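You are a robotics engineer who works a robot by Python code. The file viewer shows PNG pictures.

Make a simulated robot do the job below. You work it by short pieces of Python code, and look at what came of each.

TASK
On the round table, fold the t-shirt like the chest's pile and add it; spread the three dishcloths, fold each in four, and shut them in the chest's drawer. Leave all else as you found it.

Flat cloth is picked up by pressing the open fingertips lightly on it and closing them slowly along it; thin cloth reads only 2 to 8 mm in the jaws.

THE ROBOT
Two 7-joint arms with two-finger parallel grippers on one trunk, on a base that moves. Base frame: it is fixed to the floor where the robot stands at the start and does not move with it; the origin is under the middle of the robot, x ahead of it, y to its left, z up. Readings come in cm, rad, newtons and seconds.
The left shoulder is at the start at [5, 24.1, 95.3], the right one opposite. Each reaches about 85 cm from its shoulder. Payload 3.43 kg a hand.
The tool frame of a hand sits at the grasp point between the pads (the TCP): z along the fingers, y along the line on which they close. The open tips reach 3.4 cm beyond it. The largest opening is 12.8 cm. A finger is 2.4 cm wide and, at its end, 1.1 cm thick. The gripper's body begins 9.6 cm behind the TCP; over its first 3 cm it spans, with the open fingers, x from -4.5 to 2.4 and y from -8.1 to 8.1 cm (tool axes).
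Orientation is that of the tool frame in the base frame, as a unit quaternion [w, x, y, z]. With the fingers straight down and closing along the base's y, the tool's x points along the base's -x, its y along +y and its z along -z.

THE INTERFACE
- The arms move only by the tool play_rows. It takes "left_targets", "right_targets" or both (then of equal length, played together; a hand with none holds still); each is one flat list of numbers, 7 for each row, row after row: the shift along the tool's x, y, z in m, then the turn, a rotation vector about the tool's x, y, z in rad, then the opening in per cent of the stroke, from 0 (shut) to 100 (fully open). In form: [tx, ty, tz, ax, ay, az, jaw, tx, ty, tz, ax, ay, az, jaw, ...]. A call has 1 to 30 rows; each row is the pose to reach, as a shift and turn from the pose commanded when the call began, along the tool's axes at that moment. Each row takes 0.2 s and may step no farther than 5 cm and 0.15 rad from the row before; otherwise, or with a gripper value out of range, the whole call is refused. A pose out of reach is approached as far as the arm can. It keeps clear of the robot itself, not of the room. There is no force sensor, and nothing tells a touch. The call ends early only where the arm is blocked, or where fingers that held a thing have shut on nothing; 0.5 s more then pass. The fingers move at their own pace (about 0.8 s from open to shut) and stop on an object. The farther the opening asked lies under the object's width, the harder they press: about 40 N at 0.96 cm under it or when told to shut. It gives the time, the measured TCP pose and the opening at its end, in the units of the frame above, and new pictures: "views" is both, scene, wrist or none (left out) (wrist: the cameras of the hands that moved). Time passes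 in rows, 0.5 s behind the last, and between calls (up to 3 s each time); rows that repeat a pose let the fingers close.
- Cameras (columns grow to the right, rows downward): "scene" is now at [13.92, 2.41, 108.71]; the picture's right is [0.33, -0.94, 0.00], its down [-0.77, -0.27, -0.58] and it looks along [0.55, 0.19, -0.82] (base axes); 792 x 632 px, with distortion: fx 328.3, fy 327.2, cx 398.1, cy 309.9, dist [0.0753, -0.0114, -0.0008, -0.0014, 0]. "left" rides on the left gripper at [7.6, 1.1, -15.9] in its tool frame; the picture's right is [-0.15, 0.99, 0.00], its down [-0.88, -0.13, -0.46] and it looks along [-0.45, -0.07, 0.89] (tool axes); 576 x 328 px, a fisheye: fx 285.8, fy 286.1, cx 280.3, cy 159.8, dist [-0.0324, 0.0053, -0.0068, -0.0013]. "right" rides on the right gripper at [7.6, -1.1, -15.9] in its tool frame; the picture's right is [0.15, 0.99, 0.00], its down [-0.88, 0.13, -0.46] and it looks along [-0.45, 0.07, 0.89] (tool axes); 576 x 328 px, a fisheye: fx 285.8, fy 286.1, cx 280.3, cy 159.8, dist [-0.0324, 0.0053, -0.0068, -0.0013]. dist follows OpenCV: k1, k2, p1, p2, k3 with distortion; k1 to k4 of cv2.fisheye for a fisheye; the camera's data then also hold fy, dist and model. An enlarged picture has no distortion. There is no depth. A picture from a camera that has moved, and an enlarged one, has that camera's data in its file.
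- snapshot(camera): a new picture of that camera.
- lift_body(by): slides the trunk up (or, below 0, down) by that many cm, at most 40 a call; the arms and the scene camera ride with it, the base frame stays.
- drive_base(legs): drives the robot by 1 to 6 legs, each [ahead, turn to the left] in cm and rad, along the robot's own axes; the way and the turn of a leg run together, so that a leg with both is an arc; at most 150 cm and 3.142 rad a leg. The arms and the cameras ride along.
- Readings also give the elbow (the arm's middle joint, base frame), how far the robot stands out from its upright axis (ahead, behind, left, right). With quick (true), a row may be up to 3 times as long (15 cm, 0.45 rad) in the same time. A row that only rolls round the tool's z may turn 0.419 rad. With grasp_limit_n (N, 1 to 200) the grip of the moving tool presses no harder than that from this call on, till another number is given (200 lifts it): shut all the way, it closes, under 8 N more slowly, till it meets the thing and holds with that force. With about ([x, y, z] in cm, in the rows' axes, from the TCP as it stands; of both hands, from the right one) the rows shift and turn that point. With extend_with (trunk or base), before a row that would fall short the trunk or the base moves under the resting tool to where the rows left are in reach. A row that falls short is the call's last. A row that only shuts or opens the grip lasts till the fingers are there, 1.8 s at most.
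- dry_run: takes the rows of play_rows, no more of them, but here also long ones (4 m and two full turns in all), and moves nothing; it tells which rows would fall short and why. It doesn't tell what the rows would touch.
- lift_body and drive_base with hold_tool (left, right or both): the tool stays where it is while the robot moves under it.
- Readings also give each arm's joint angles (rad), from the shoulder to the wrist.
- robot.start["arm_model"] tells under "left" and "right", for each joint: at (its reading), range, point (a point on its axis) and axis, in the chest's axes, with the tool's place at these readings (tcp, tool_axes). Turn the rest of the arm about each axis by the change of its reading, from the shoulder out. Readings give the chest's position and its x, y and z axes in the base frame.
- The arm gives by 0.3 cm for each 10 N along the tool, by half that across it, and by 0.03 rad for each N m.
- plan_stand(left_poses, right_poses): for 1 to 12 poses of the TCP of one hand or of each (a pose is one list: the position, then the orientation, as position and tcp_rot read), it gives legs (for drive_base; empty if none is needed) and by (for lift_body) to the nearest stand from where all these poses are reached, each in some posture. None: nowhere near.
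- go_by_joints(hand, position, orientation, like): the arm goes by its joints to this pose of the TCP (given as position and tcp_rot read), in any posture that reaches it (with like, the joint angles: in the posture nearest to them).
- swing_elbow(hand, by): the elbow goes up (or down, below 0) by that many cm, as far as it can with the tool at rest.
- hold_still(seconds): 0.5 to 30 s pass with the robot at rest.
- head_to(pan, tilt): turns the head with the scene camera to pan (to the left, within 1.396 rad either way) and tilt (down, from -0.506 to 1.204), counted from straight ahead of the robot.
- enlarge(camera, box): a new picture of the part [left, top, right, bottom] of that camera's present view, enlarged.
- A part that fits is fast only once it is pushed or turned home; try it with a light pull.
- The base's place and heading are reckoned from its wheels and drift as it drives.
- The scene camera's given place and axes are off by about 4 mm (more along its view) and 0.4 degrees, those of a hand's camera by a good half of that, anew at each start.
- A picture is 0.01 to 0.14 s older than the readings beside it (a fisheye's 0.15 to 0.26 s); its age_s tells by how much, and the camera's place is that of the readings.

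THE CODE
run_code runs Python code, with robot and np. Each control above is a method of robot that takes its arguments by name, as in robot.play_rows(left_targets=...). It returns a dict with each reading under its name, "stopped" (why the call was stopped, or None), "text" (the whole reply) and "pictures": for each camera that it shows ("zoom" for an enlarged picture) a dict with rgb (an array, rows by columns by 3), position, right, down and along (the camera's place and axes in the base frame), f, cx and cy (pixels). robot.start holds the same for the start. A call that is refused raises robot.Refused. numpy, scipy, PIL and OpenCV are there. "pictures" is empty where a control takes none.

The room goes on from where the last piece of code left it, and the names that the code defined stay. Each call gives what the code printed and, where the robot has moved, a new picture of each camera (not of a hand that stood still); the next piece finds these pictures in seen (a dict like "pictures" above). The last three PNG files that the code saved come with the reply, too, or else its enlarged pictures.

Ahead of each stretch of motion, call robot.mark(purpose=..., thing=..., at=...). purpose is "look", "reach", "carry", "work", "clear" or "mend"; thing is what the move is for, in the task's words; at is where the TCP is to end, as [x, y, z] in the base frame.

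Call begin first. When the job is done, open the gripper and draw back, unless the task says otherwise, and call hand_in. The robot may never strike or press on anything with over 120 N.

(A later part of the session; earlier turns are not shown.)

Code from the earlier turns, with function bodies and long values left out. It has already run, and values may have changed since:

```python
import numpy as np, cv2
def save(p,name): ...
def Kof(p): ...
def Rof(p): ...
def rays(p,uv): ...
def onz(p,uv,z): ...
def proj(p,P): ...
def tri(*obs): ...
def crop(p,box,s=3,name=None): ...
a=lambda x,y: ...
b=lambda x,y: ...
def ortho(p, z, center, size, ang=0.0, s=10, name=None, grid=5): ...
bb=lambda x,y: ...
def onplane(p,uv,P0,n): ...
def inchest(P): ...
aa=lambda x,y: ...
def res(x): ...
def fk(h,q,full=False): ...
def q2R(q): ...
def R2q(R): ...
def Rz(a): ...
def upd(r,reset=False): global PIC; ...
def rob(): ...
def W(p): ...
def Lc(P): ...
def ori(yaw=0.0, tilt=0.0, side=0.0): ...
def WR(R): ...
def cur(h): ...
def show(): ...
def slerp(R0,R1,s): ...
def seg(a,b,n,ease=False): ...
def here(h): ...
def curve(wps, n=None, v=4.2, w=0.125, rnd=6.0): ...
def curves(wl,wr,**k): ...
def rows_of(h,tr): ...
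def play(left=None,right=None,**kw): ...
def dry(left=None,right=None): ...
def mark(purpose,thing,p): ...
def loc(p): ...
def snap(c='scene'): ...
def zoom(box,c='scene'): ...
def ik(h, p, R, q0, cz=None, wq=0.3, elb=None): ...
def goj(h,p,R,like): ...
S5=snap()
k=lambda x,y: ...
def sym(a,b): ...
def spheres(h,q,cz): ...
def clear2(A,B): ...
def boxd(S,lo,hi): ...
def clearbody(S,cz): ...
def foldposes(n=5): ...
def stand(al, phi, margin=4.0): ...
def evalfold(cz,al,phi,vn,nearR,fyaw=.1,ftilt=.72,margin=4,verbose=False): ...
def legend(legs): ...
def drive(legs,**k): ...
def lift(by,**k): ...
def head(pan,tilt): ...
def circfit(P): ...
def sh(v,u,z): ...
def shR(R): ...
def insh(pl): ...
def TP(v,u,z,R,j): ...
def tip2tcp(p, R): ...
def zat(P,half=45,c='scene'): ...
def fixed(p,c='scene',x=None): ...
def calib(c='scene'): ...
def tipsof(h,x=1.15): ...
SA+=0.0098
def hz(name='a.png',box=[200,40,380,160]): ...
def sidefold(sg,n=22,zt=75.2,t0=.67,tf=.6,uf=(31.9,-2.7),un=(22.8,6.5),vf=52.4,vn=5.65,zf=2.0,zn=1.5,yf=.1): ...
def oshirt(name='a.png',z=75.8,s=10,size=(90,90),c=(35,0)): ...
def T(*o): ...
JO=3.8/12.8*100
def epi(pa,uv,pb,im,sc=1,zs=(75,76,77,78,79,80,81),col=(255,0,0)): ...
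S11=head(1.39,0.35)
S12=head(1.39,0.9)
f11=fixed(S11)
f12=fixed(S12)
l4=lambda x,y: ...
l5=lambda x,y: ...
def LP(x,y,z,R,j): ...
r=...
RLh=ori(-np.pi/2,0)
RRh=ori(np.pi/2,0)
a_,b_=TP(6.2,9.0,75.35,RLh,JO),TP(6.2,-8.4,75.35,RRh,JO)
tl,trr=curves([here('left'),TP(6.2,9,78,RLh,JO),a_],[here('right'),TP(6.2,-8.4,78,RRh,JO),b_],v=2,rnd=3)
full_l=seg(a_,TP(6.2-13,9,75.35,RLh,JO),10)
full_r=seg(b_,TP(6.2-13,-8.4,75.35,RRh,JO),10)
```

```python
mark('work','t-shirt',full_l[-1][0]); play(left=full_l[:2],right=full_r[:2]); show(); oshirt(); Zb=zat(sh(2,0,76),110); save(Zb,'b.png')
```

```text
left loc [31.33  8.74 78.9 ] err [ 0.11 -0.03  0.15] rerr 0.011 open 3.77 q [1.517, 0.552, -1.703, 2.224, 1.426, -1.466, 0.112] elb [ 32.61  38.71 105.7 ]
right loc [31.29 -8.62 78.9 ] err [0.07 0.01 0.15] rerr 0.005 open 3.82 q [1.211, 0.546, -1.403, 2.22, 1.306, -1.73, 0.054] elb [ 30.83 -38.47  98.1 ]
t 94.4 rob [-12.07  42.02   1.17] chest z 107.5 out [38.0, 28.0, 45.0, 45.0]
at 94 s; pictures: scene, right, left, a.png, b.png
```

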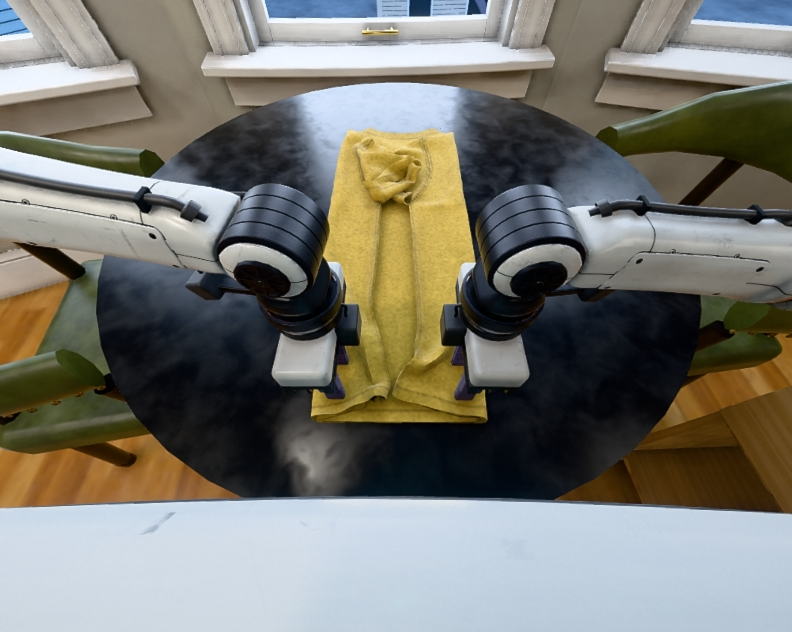

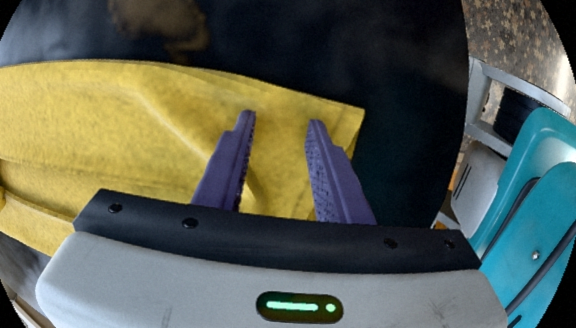

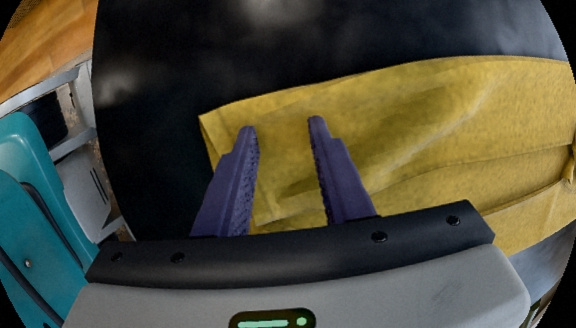

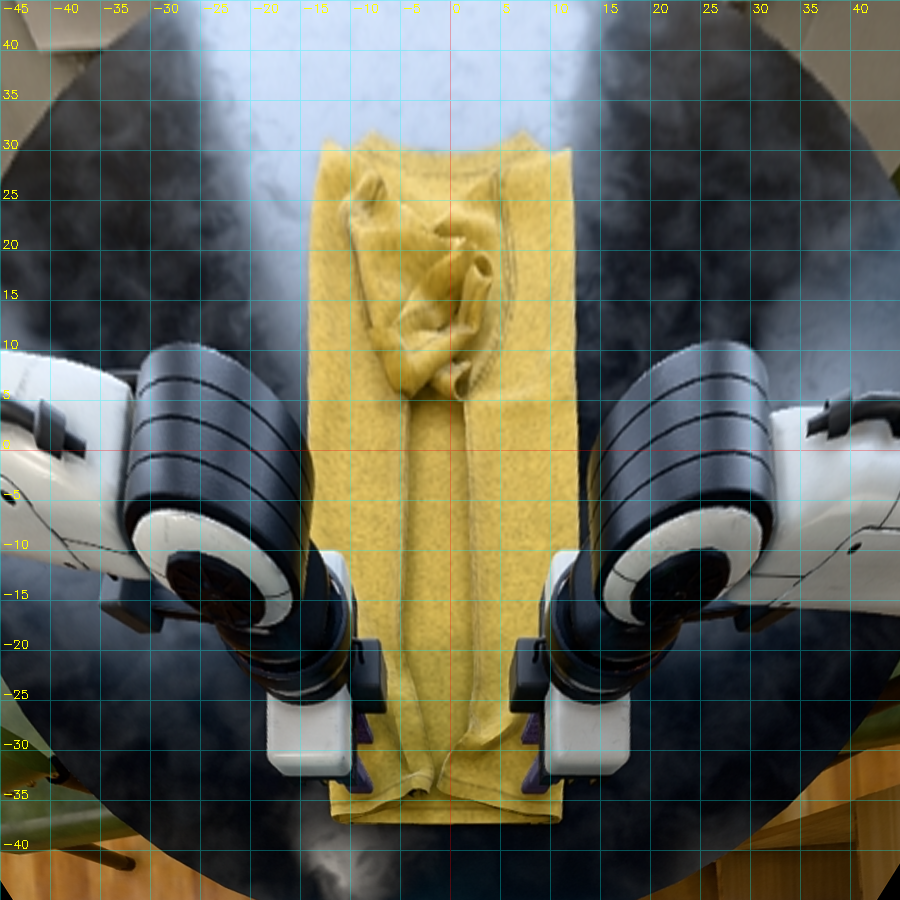

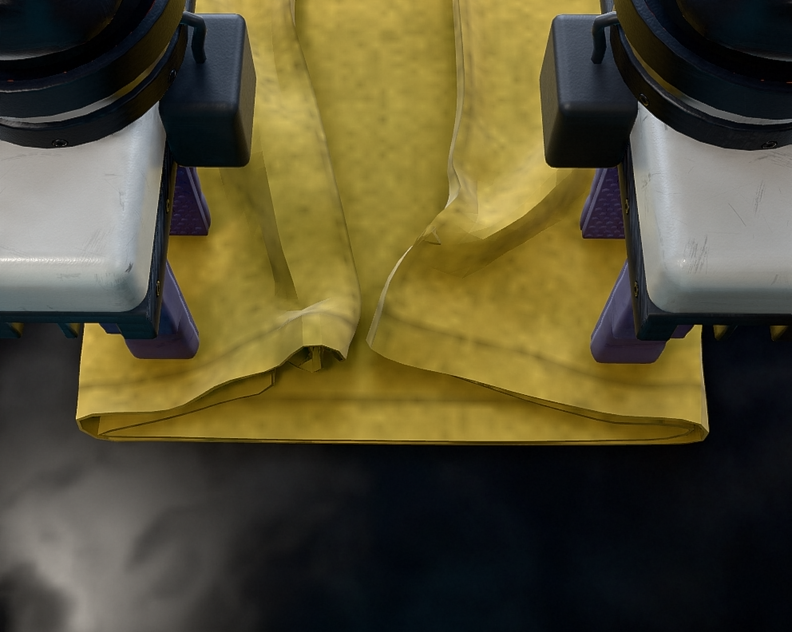

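```python
play(left=full_l[2:],right=full_r[2:]); show()
RL0=ori(0,.45); 
tl,trr=curves([here('left'),TP(-5,9.5,82,RLh,JO),TP(20,22,88,ori(-.5,.3),JO)],[here('right'),TP(-5,-9,82,RRh,JO),TP(20,-22,88,ori(.5,.3),JO)])
r=dry(left=tl,right=trr)
if 'every row' in r['text']:
    mark('clear','t-shirt',tl[-1][0]); play(left=tl,right=trr); show(); oshirt(c=(25,0)); Za=zat(sh(38,0,77),70); save(Za,'b.png')
```

```text
left loc [21.04  8.68 78.87] err [ 0.22 -0.08  0.12] rerr 0.006 open 3.77 q [1.487, 0.442, -1.745, 2.51, 1.353, -1.511, 0.511] elb [ 33.91  35.68 104.8 ]
right loc [20.94 -8.51 78.86] err [0.12 0.12 0.11] rerr 0.008 open 3.82 q [1.246, 0.466, -1.559, 2.515, 1.285, -1.724, 0.454] elb [ 32.04 -36.21  98.4 ]
t 96.5 rob [-12.07  42.02   1.17] chest z 107.51 out [40.0, 28.0, 42.0, 42.0]
every row is in reach
left loc [47.74 21.8  91.56] err [ 0.03  0.08 -0.03] rerr 0.007 open 3.77 q [1.648, 0.99, -1.45, 1.97, 1.545, -1.456, 0.49] elb [ 23.88  49.   109.3 ]
right loc [ 47.73 -22.22  91.64] err [ 0.03 -0.03  0.05] rerr 0.006 open 3.82 q [1.457, 0.974, -1.215, 1.965, 1.478, -1.566, 0.461] elb [ 23.85 -48.62 106.1 ]
t 99.6 rob [-12.08  42.02   1.17] chest z 107.57 out [51.0, 28.0, 55.0, 56.0]
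at 100 s; pictures: scene, right, left, a.png, b.png
```

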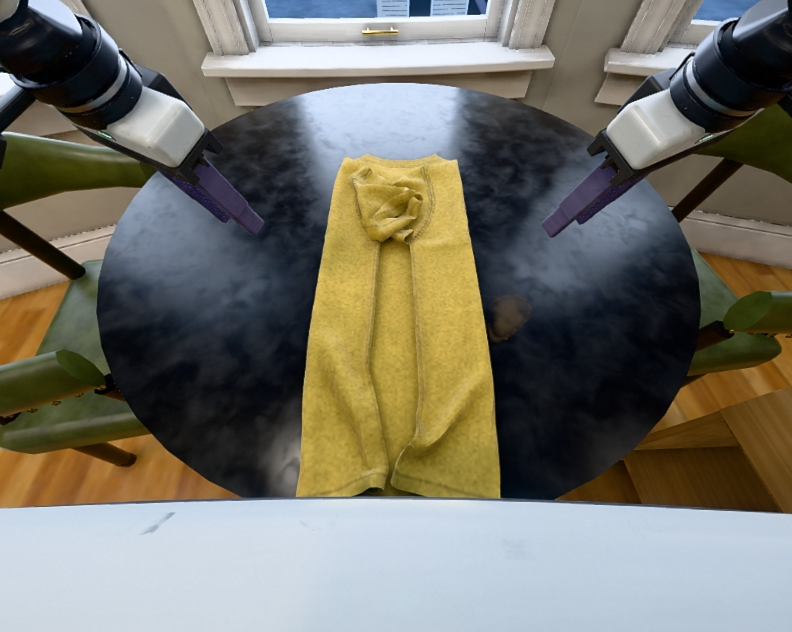

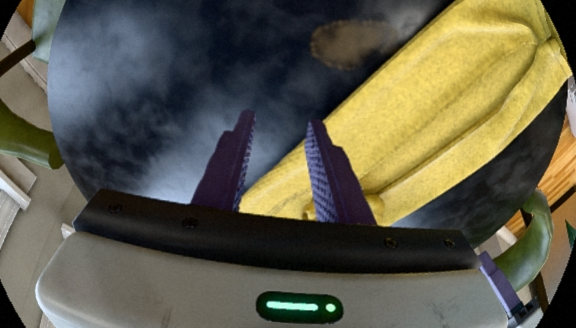

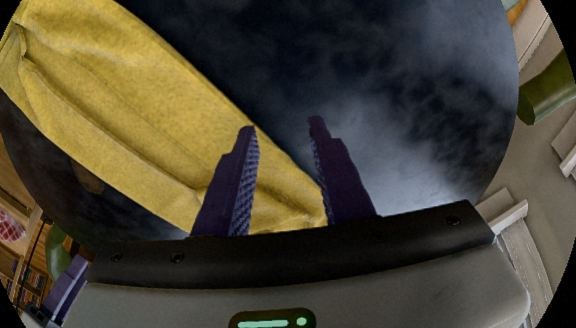

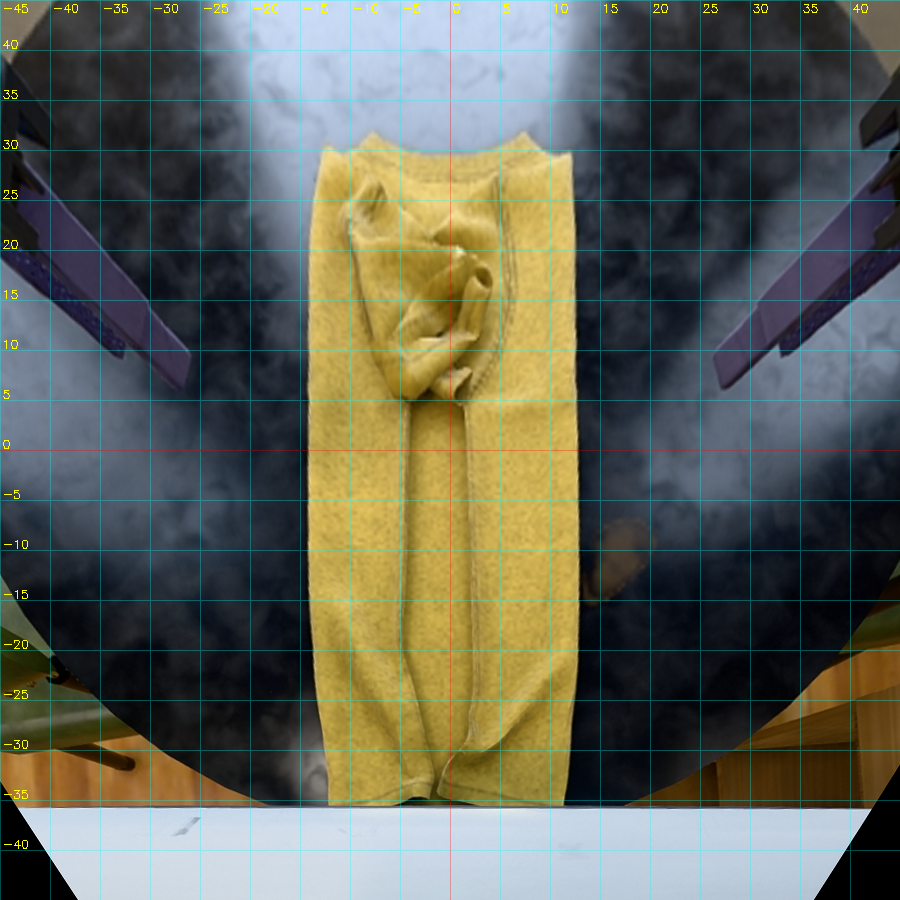

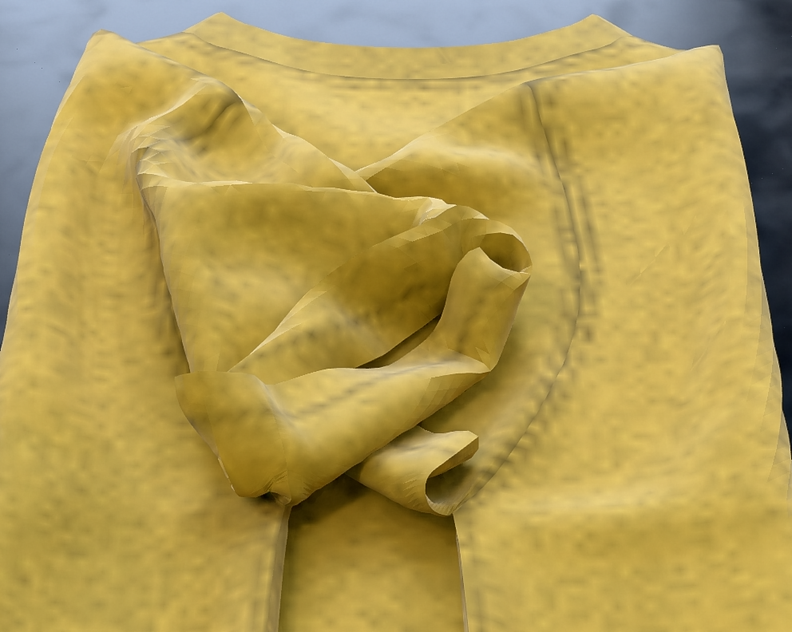

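```python
RB=ori(-1.15,.3); J25=2.6/12.8*100
tl=curve([here('left'),TP(35,11,82,RB,J25),TP(35,10.3,77.8,RB,J25)],v=3.5,rnd=4)
tl+=seg(tl[-1],TP(32.3,3.5,77.6,RB,J25),4); tl+=seg(tl[-1],TP(29.3,-3.5,77.0,RB,J25),4)
tl+=curve([tl[-1],TP(29,-4,81,RB,J25),TP(42,10,84,ori(-.4,.6),JO)],rnd=3)
r=dry(left=tl)
if 'every row' in r['text']:
    mark('work','t-shirt',sh(29,-3.5,80)); play(left=tl); show(); Za=zat(sh(38,0,77),70); save(Za,'b.png')
```

```text
every row is in reach
left loc [68.73 10.15 87.52] err [-0.    0.02  0.06] rerr 0.004 open 3.82 q [1.524, 0.436, -1.506, 1.234, 1.264, -1.049, 0.461] elb [ 34.08  35.53 106.2 ]
right loc [ 47.69 -22.21  91.6 ] err [-0.   -0.03  0.01] rerr 0.006 open 3.82 q [1.454, 0.972, -1.206, 1.965, 1.477, -1.573, 0.463] elb [ 23.94 -48.57 106.  ]
t 105.1 rob [-12.07  42.02   1.17] chest z 107.47 out [72.0, 28.0, 42.0, 56.0]
at 105 s; pictures: scene, left, b.png
```

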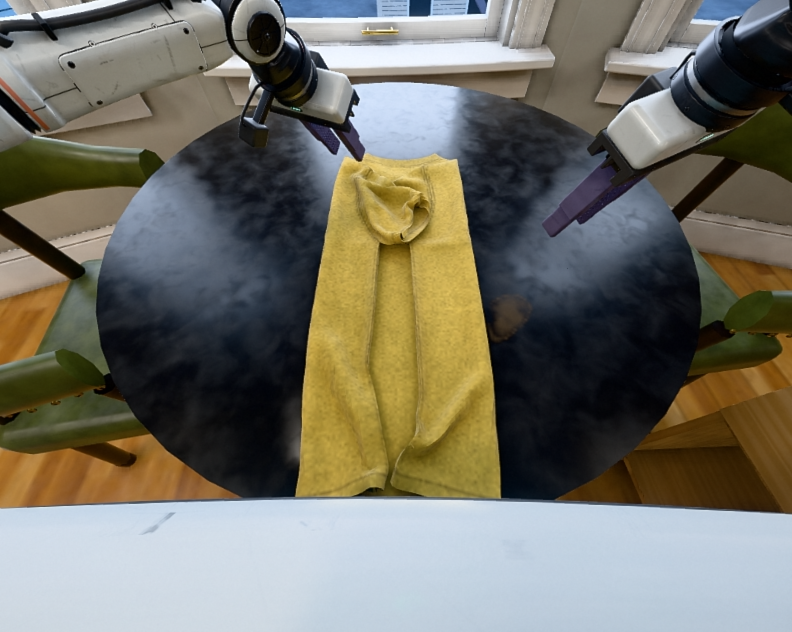

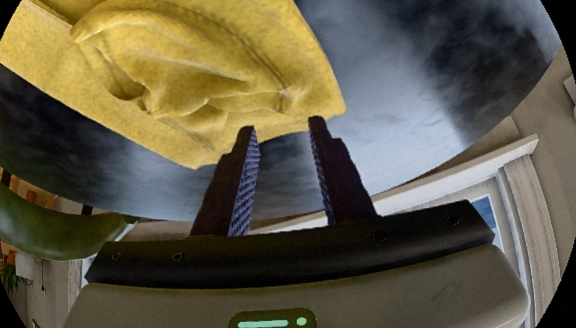

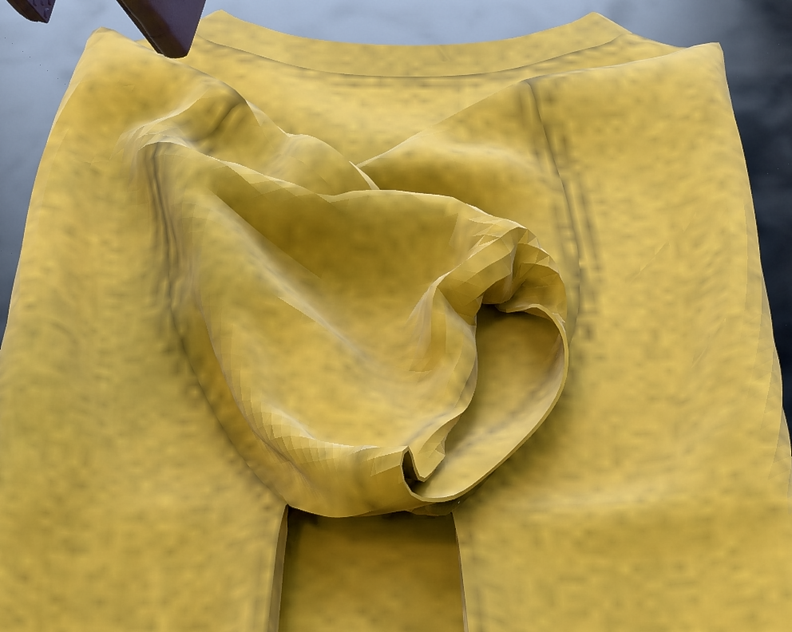

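```python
fa=fixed(Za); fl=fixed(seen['left'],'left')
print(T((fa,(101,28)),(fl,(346,112))),T((fa,(720,43)),(fl,(196,168))))
print([insh(Lc(x)) for x in onz(fa,[(101,28),(720,43),(62,100),(737,130),(218,12),(595,13)],76)])
def pinchpose(vi,ui,z,yaw,tilt,o,sg):
    # inner pad at (vi,ui); opening o towards the outside (sg=+1 left)
    R=ori(yaw,tilt); d=R[:,1]*sg*o/2
    return TP(vi+d[0],ui+d[1],z,R,o/12.8*100)
pL=pinchpose(51.3,9.0,77.6,-.3,.72,4.4,1); pR=pinchpose(51.0,-8.6,77.6,.3,.72,4.4,-1)
tl,trr=curves([here('left'),pinchpose(50.5,9,80,-.3,.72,4.4,1),pL],[here('right'),pinchpose(48,-11,82,.3,.72,4.4,-1),pR])
r=dry(left=tl+[pinchpose(51.3,9.0,75,-.3,.72,4.4,1),pinchpose(51.3,9.0,75,-.3,.72,1,1)],right=trr+[pinchpose(51,-8.6,75,.3,.72,4.4,-1),pinchpose(51,-8.6,75,.3,.72,1,-1)])
if 'every row' in r['text']:
    mark('reach','t-shirt',pL[0]); play(left=tl,right=trr); show(); Zl,Zr=hz(); Za=zat(sh(52,0,76),75); save(Za,'b.png')
```

```text
(array([55.05, 12.27, 75.82]), [0.16, 0.16]) (array([ 55.28, -12.32,  75.19]), [0.15, 0.15])
[array([55.06, 12.23, 76.  ]), array([ 54.32, -12.14,  76.  ]), array([50.44, 13.3 , 76.  ]), array([ 48.86, -12.3 ,  76.  ]), array([56.18,  7.67, 76.  ]), array([56.26, -7.34, 76.  ])]
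every row is in reach
left loc [78.19 11.33 80.94] err [-0.07  0.05  0.03] rerr 0.004 open 4.42 q [1.391, 0.161, -1.473, 0.607, 1.272, -0.752, 0.213] elb [ 35.59  27.14 102.2 ]
right loc [ 77.95 -11.31  81.  ] err [-0.    0.04  0.09] rerr 0.007 open 4.42 q [1.326, 0.152, -1.253, 0.618, 1.094, -0.82, 0.175] elb [ 35.12 -26.86 100.6 ]
t 107.6 rob [-12.08  42.02   1.17] chest z 107.5 out [82.0, 28.0, 33.0, 34.0]
at 108 s; pictures: scene, right, left, a.png, b.png
```

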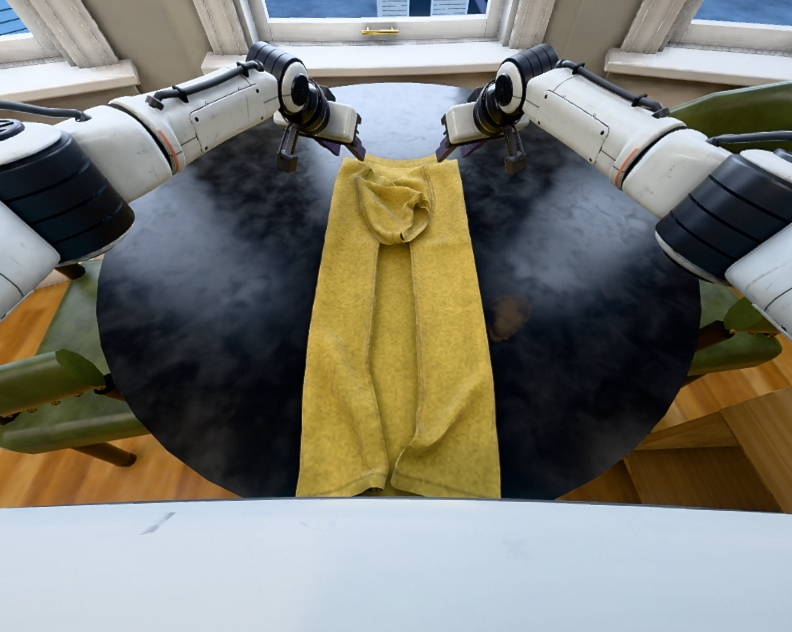

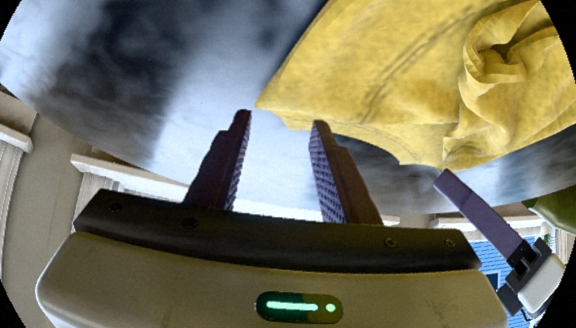

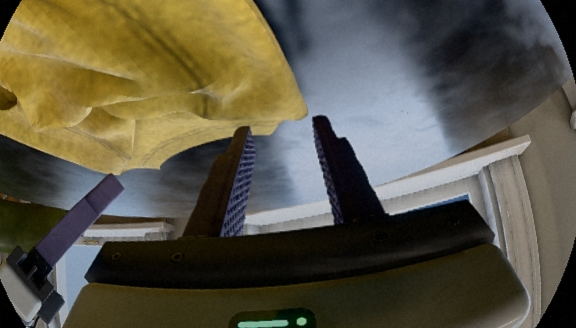

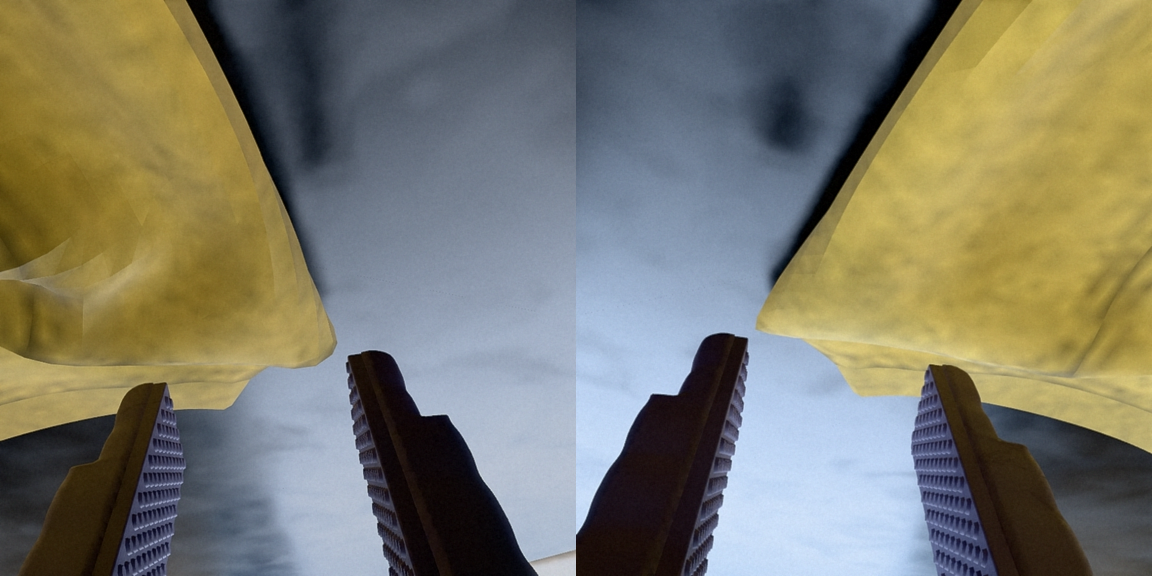

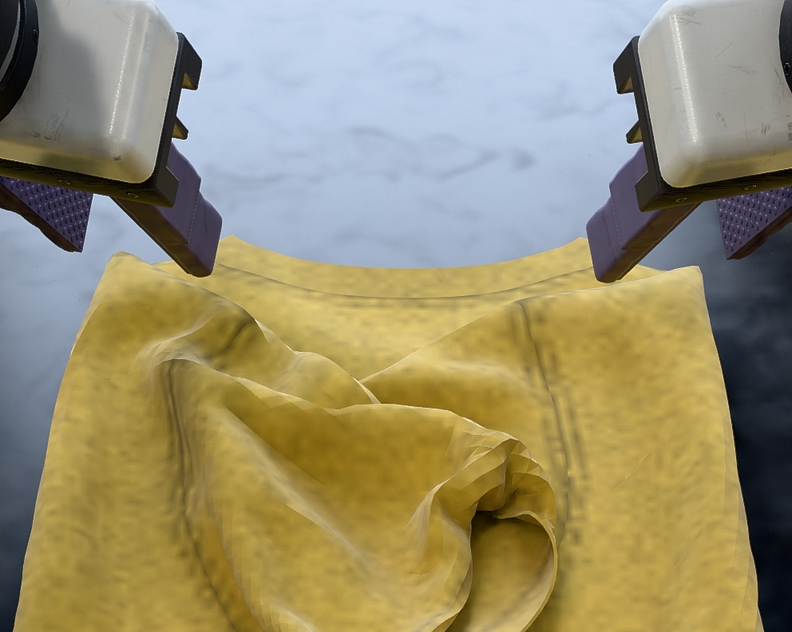

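```python
fa,fl,fr=fixed(Za),fixed(Zl,'left'),fixed(Zr,'right')
print('L',T((fa,(110,256)),(fl,(335,345))),'R',T((fa,(700,267)),(fr,(757-576,326))))
print('Lcollar',T((fa,(230,236)),(fl,(230,408))),'Rcollar',T((fa,(582,237)),(fr,(858-576,396))))
print('R seam',T((fa,(522,299)),(fr,(1075-576,376))))
print([insh(Lc(x)) for x in onz(fl,[(320,290),(290,210),(250,130),(200,366),(130,365)],76)])
print([insh(Lc(x)) for x in onz(fr,[(790-576,262),(840-576,180),(850-576,343),(940-576,358)],76)])
```

```text
L (array([54.46, 12.55, 76.12]), [0.09, 0.09]) R (array([ 54.06, -12.13,  76.12]), [0.02, 0.02])
Lcollar (array([57.86,  7.8 , 75.06]), [0.05, 0.05]) Rcollar (array([57.58, -7.47, 75.25]), [0.02, 0.02])
R seam (array([50.4 , -4.51, 77.04]), [0.04, 0.04])
[array([51.84, 13.02, 76.  ]), array([48.79, 13.44, 76.  ]), array([46.39, 13.59, 76.  ]), array([53.47,  8.89, 76.  ]), array([52.36,  7.31, 76.  ])]
[array([ 51.09, -12.32,  76.  ]), array([ 48.  , -12.41,  76.  ]), array([53.62, -9.55, 76.  ]), array([52.97, -7.06, 76.  ])]
at 108 s; pictures: none, as the robot has not moved
```

```python
def pinchpose(vi,ui,zi,yaw,tilt,o,sg,side=0.,j=None):
    R=ori(yaw,tilt,side); d=R[:,1]*sg*o/2
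    return TP(vi+d[0],ui+d[1],zi+d[2],R,o/12.8*100 if j is None else j)
PL=lambda o,z=75.3,j=None:pinchpose(51.4,9.2,z,-.3,.72,o,1,-.1,j); PR=lambda o,z=75.3,j=None:pinchpose(51.3,-8.6,z,.3,.72,o,-1,.1,j)
tl=seg(here('left'),PL(4.6),3)+[PL(4.6)]; trr=seg(here('right'),PR(4.6),3)+[PR(4.6)]
for o_ in [4.1,3.6,3.1,2.6,2.1,1.6]:
    z=75.3-.1*(4.6-o_)/3; tl.append(PL(o_,z)); trr.append(PR(o_,z))
tl+=[PL(.9,75.2,0)]*4; trr+=[PR(.9,75.2,0)]*4
mark('reach','t-shirt',tl[-1][0]); play(left=tl,right=trr); show(); Zl,Zr=hz(); Za=zat(sh(52,0,76),75); save(Za,'b.png')
```

```text
left loc [77.95 10.1  78.63] err [-0.03  0.    0.16] rerr 0.004 open 0.35 q [1.332, 0.11, -1.363, 0.473, 1.398, -0.717, -0.028] elb [ 35.36  25.64 100.6 ]
right loc [ 77.92 -10.03  78.71] err [ 0.04 -0.04  0.24] rerr 0.007 open 0.37 q [1.29, 0.089, -1.161, 0.466, 1.218, -0.763, -0.049] elb [ 35.09 -25.02  99.7 ]
t 110.4 rob [-12.07  42.02   1.17] chest z 107.5 out [81.0, 28.0, 32.0, 32.0]
at 110 s; pictures: scene, right, left, a.png, b.png
```

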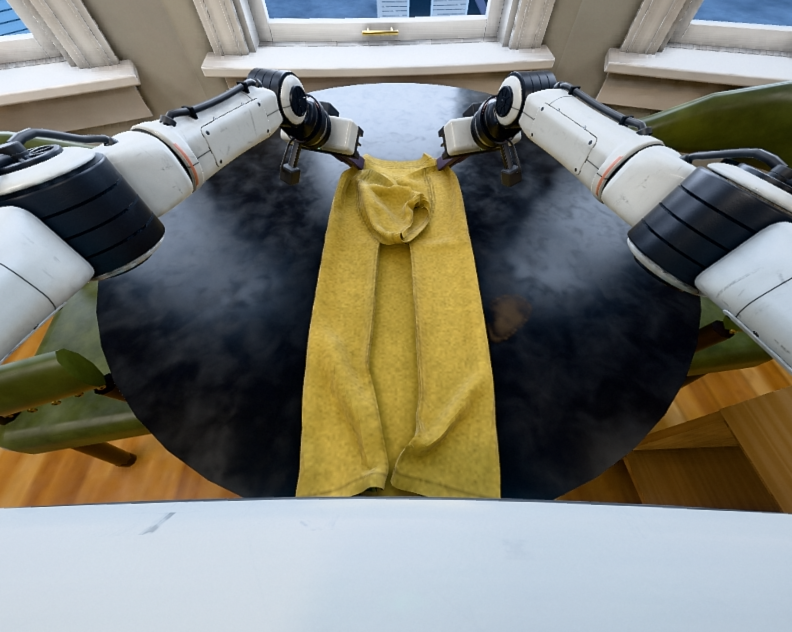

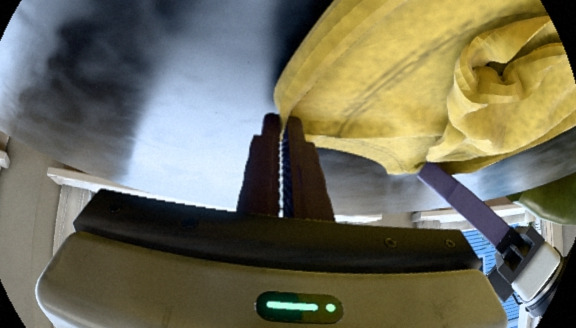

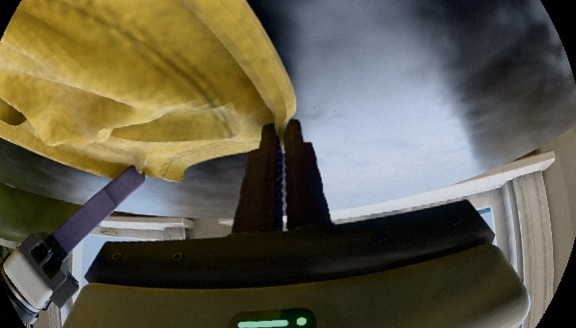

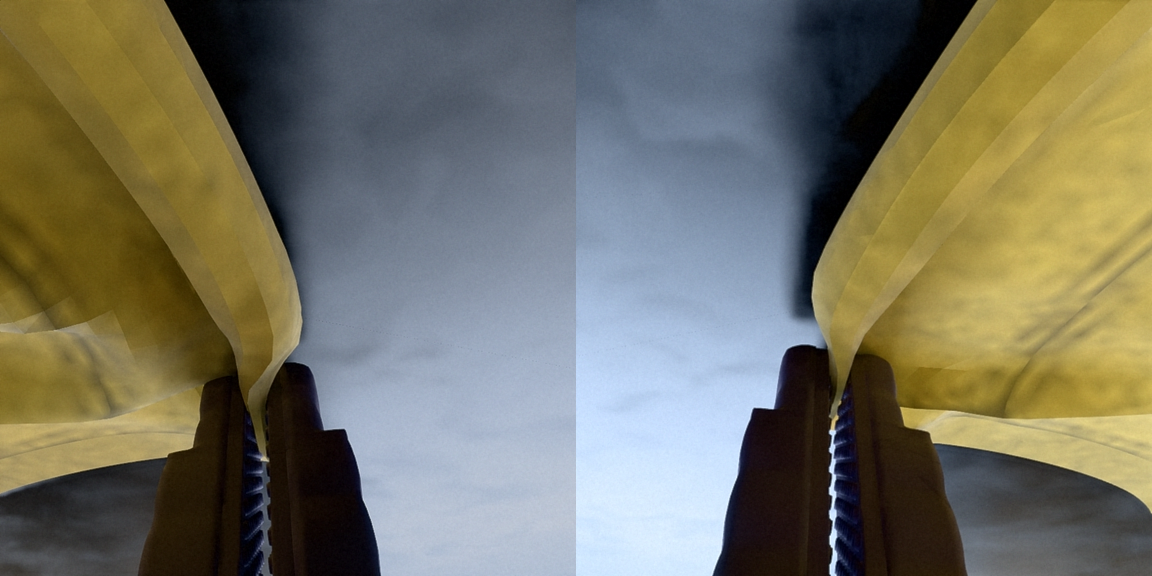

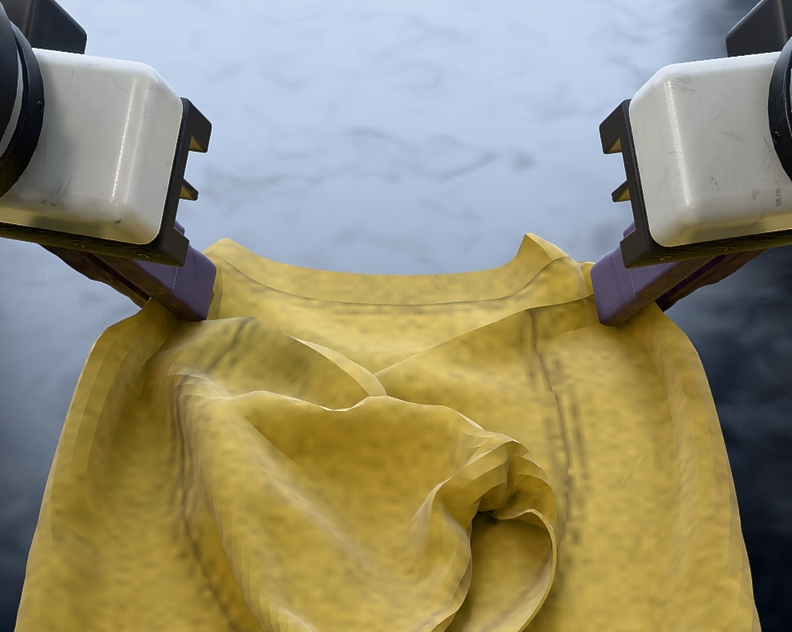

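```python
def arcpts(v0,v1,z0,z1,H,n,p=1.25):
    t=np.linspace(0,np.pi,400); c=np.sign(np.cos(t))*np.abs(np.cos(t))**(2/p); s=np.abs(np.sin(t))**(2/p)
    V=(v0+v1)/2+(v0-v1)/2*c; Z=z0+(z1-z0)*(1-c)/2+H*s
    L=np.r_[0,np.cumsum(np.hypot(np.diff(V),np.diff(Z)))]; q=np.linspace(0,1,n+1)[1:]
    return np.interp(q*L[-1],L,V),np.interp(q*L[-1],L,Z),q
V,Z,Q=arcpts(51.45,-10.5,75.3,78,29.5,32)
def hp(v,z,q,tl_=None):
    t=.72+.1*np.sin(np.pi*q)-.1*q if tl_ is None else tl_; sd=.1*max(0,1-3*q)
    return TP(v,9.5+.3*min(1,4*q),z,ori(-.3-.05*q,t,-sd),0),TP(v,-8.9-.3*min(1,4*q),z,ori(.3+.05*q,t,sd),0)
P_=[hp(*x) for x in zip(V,Z,Q)]
r=dry(left=[p[0] for p in P_[:16]],right=[p[1] for p in P_[:16]])
if 'every row' in r['text']:
    mark('work','t-shirt',P_[15][0][0]); play(left=[p[0] for p in P_[:16]],right=[p[1] for p in P_[:16]]); show()
```

```text
every row is in reach
left loc [ 47.4   10.16 109.1 ] err [-0.07  0.11  0.  ] rerr 0.002 open 0.35 q [1.929, 0.737, -1.286, 2.103, 1.393, -1.513, 1.073] elb [ 27.71  43.58 116.4 ]
right loc [ 47.48  -9.94 109.09] err [ 0.01 -0.02 -0.01] rerr 0.007 open 0.37 q [1.733, 0.672, -1.065, 2.103, 1.297, -1.669, 1.038] elb [ 29.81 -41.94 112.5 ]
t 114.1 rob [-12.07  42.02   1.17] chest z 107.4 out [51.0, 28.0, 50.0, 49.0]
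at 114 s; pictures: scene, right, left
```

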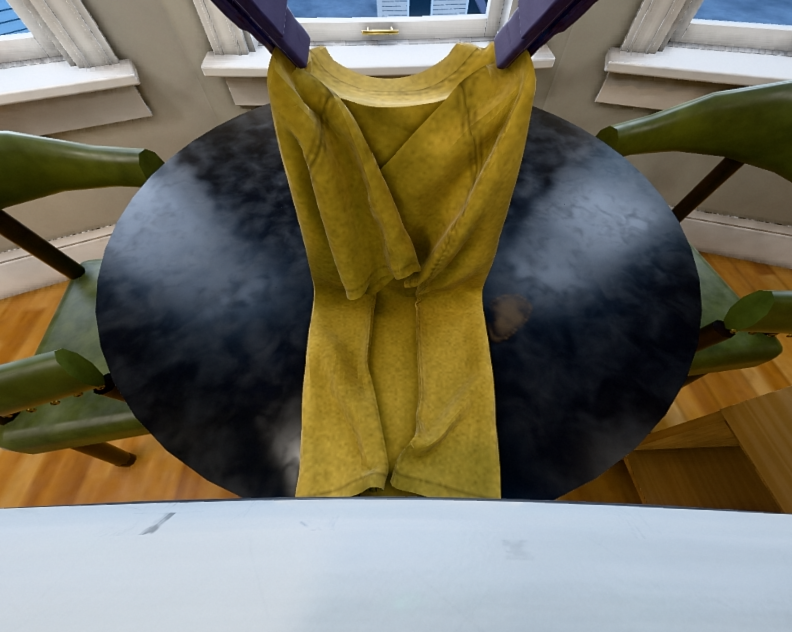

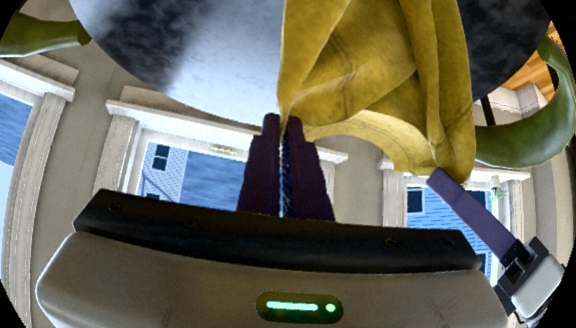

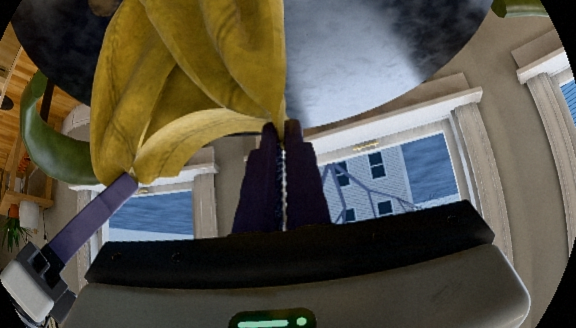

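```python
mark('work','t-shirt',sh(-8,9.5,81))
drive([[-17,0]],hold_tool='both'); show()
P_=[hp(*x) for x in zip(V,Z,Q)]
print(insh(cur('left')[0]),insh(P_[15][0][0]),V[-4:],Z[-4:])
r=dry(left=[p[0] for p in P_[16:]],right=[p[1] for p in P_[16:]])
if 'every row' in r['text']:
    play(left=[p[0] for p in P_[16:29]],right=[p[1] for p in P_[16:29]]); show(); oshirt(c=(10,0),size=(70,70),s=12,z=76.5)
```

```text
left loc [ 64.26  10.25 109.13] err [0. 0. 0.] rerr 0.000 open 0.35 q [1.84, 0.513, -1.367, 1.443, 1.311, -1.307, 0.642] elb [ 31.7   37.85 115.3 ]
right loc [ 64.29  -9.79 109.1 ] err [0. 0. 0.] rerr 0.000 open 0.37 q [1.686, 0.469, -1.131, 1.447, 1.155, -1.436, 0.599] elb [ 32.94 -36.31 111.5 ]
t 118.1 rob [-18.58  26.71   1.16] chest z 107.45 out [68.0, 28.0, 44.0, 44.0]
[ 20.04  10.22 109.13] [ 19.85  10.29 109.1 ] [ -6.24  -7.87  -9.36 -10.5 ] [84.92 82.74 80.46 78.  ]
left hand would fall short: row 12, 13, 14, 15, 16 (row 12: joint 4 at its end (1 is at the shoulder); short by 1.0 cm and 0.0 rad; the last pose is in reach with the trunk moved by 10.0 cm; with extend_with the robot looks for a place from which the rows are in reach)
right hand would fall short: row 12, 13, 14, 15, 16 (row 12: joint 4 at its end (1 is at the shoulder); short by 1.0 cm and 0.0 rad; the last pose is in reach with the trunk moved by 10.0 cm; with extend_with the robot looks for a place from which the rows are in reach)
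at 118 s; pictures: scene
```

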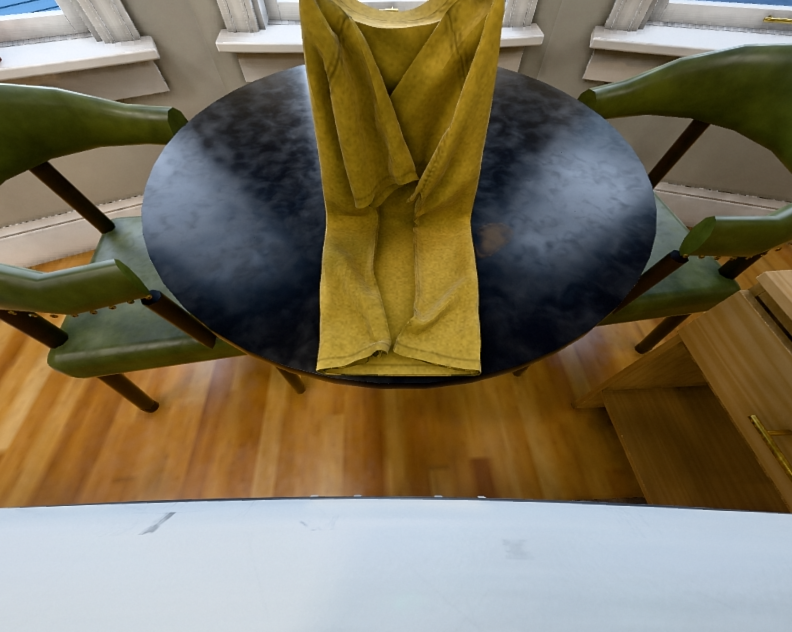

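```python
print([insh(Lc(x)) for x in onz(fixed(seen['scene']),[(316,372),(482,372),(400,376)],75.4)])
P2=[hp(v,z,q,.77-.42*(q-.5)*2) for v,z,q in zip(V[16:],Z[16:],Q[16:])]
r=dry(left=[p[0] for p in P2],right=[p[1] for p in P2])
if 'every row' in r['text']:
    play(left=[p[0] for p in P2[:13]],right=[p[1] for p in P2[:13]]); show(); oshirt(c=(10,0),size=(70,70),s=12,z=76.5)
```

```text
[array([-12.23,  12.14,  75.4 ]), array([-12.12, -11.51,  75.4 ]), array([-12.82,   0.19,  75.4 ])]
every row is in reach
left loc [37.62  9.81 88.48] err [-0.01 -0.04 -0.01] rerr 0.005 open 0.35 q [1.627, 0.719, -1.525, 2.391, 1.243, -1.492, 1.342] elb [ 29.51  43.21 109.  ]
right loc [37.65 -9.45 88.52] err [-0.05 -0.06  0.03] rerr 0.005 open 0.37 q [1.377, 0.686, -1.272, 2.382, 1.18, -1.677, 1.258] elb [ 29.67 -42.08 103.2 ]
t 121.9 rob [-18.59  26.7    1.16] chest z 107.49 out [40.0, 28.0, 49.0, 49.0]
at 122 s; pictures: scene, right, left, a.png
```

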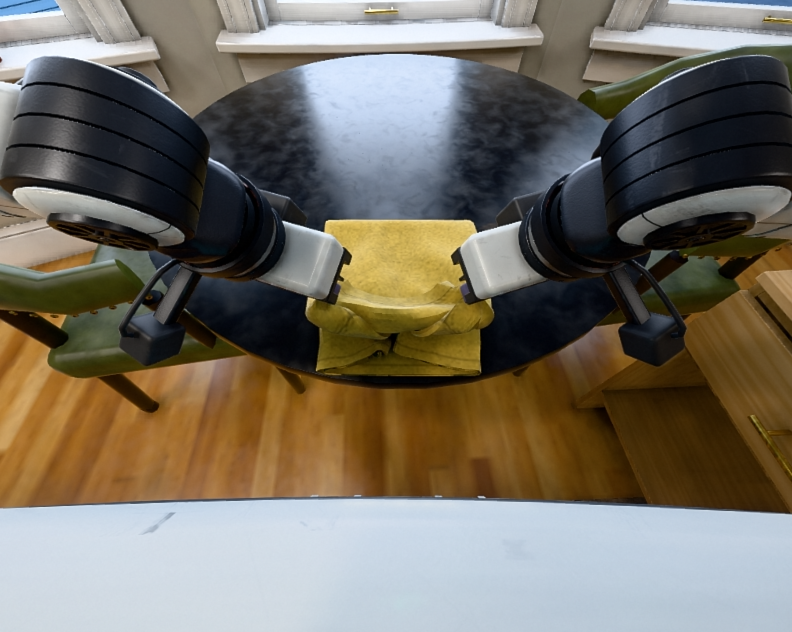

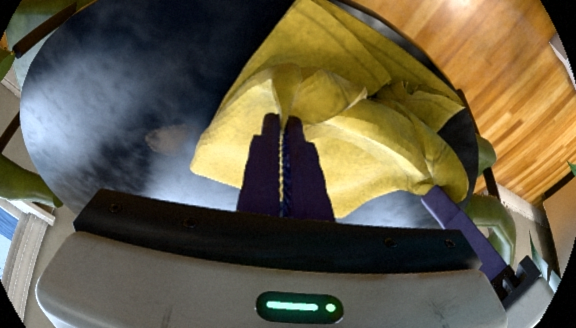

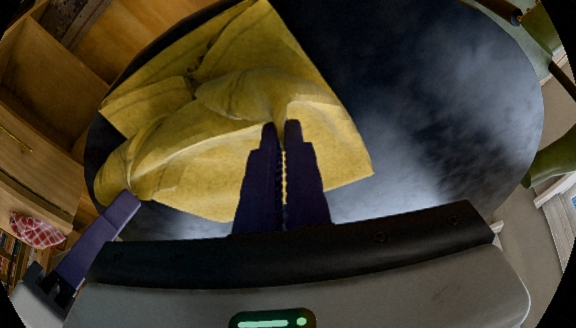

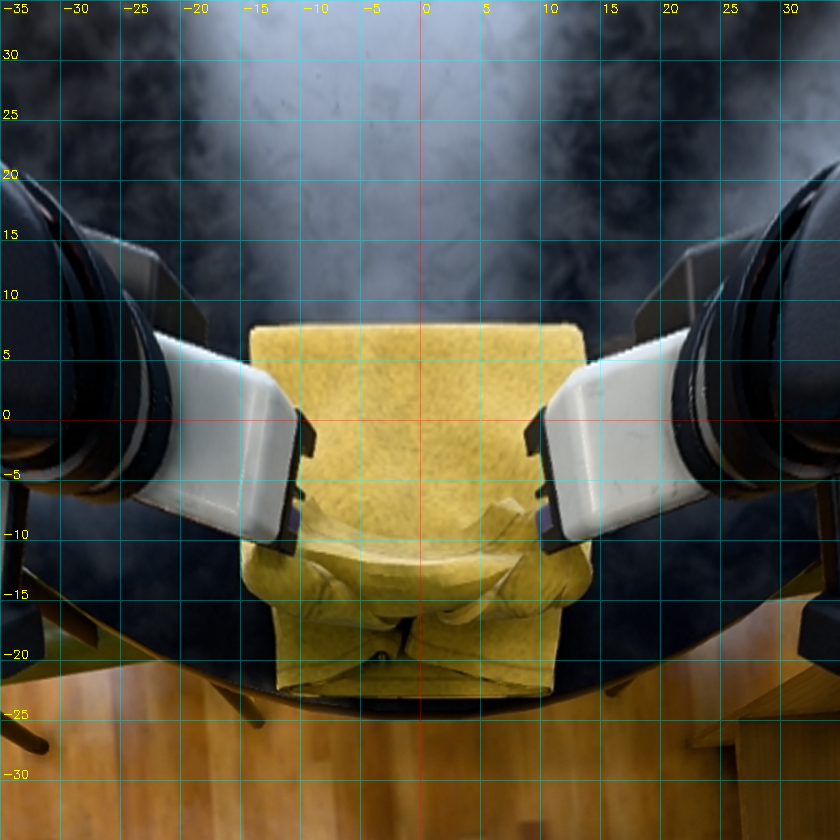

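```python
S_=seen['scene']
print(T((fixed(S_),(474,221)),(fixed(seen['right'],'right'),(192,168))),T((fixed(S_),(326,221)),(fixed(seen['left'],'left'),(374,175))))
def hp2(v,z,t): return TP(v,9.8,z,ori(-.33,t),0),TP(v,-9.2,z,ori(.33,t),0)
w=[hp2(6,98,.65),hp2(17.5,108,.8),hp2(24.5,102.5,.8)]
tl,trr=curves([here('left')]+[x[0] for x in w],[here('right')]+[x[1] for x in w],v=3.2,rnd=3)
mark('mend','t-shirt',tl[-1][0]); play(left=tl,right=trr); show(); oshirt(c=(10,0),size=(70,70),s=12,z=75.8)
```

```text
(array([ 16.24, -13.09,  77.07]), [0.58, 0.58]) (array([16.16, 13.67, 77.55]), [0.09, 0.09])
left loc [ 67.12  10.31 105.74] err [-0.06 -0.06  0.05] rerr 0.002 open 0.35 q [1.761, 0.503, -1.386, 1.4, 1.237, -1.204, 0.621] elb [ 32.41  37.49 113.1 ]
right loc [ 67.21  -9.65 105.7 ] err [-0.04  0.04  0.01] rerr 0.005 open 0.37 q [1.613, 0.452, -1.15, 1.389, 1.094, -1.328, 0.553] elb [ 33.43 -35.89 109.5 ]
t 125.2 rob [-18.59  26.7    1.16] chest z 107.42 out [71.0, 28.0, 44.0, 43.0]
at 125 s; pictures: scene, right, left, a.png
```

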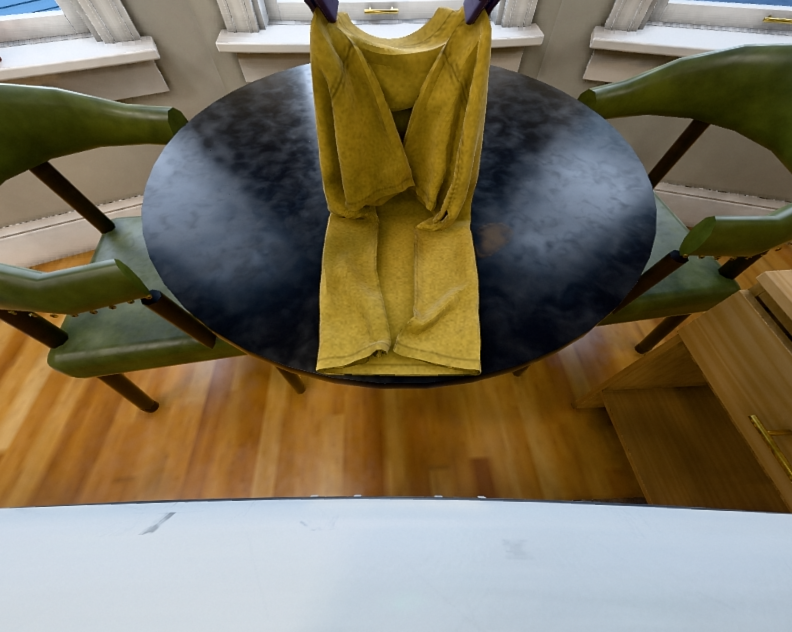

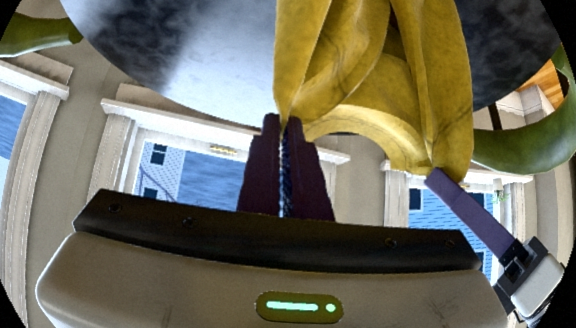

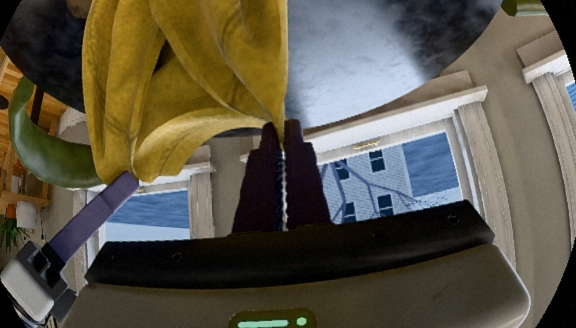

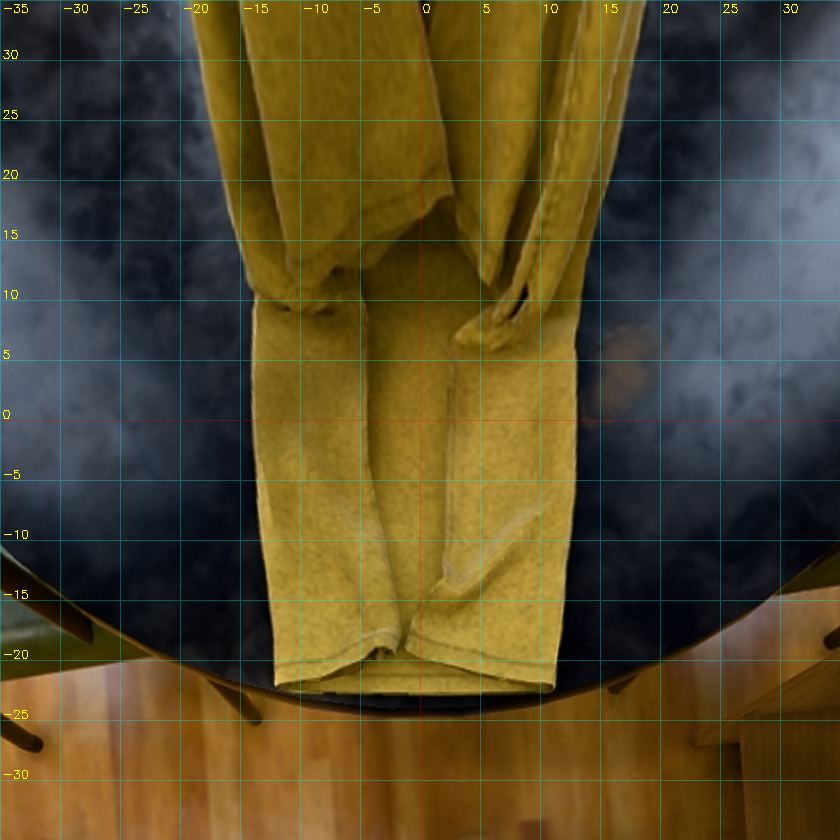

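```python
w=[hp2(19,100,.75),hp2(1.5,83,.5)]
tl,trr=curves([here('left')]+[x[0] for x in w],[here('right')]+[x[1] for x in w],v=2.6,rnd=3)
mark('work','t-shirt',tl[-1][0]); play(left=tl,right=trr); show(); oshirt(c=(10,0),size=(70,70),s=12,z=77.3)
```

```text
left loc [45.12  9.96 86.47] err [-0.02  0.   -0.07] rerr 0.008 open 0.35 q [1.557, 0.721, -1.566, 2.196, 1.094, -1.375, 1.201] elb [ 29.47  43.3  107.  ]
right loc [45.2  -9.47 86.52] err [-0.02 -0.02 -0.02] rerr 0.002 open 0.37 q [1.318, 0.693, -1.306, 2.189, 1.021, -1.538, 1.087] elb [ 29.21 -42.28 101.6 ]
t 128.3 rob [-18.59  26.7    1.16] chest z 107.38 out [48.0, 28.0, 49.0, 49.0]
at 128 s; pictures: scene, right, left, a.png
```

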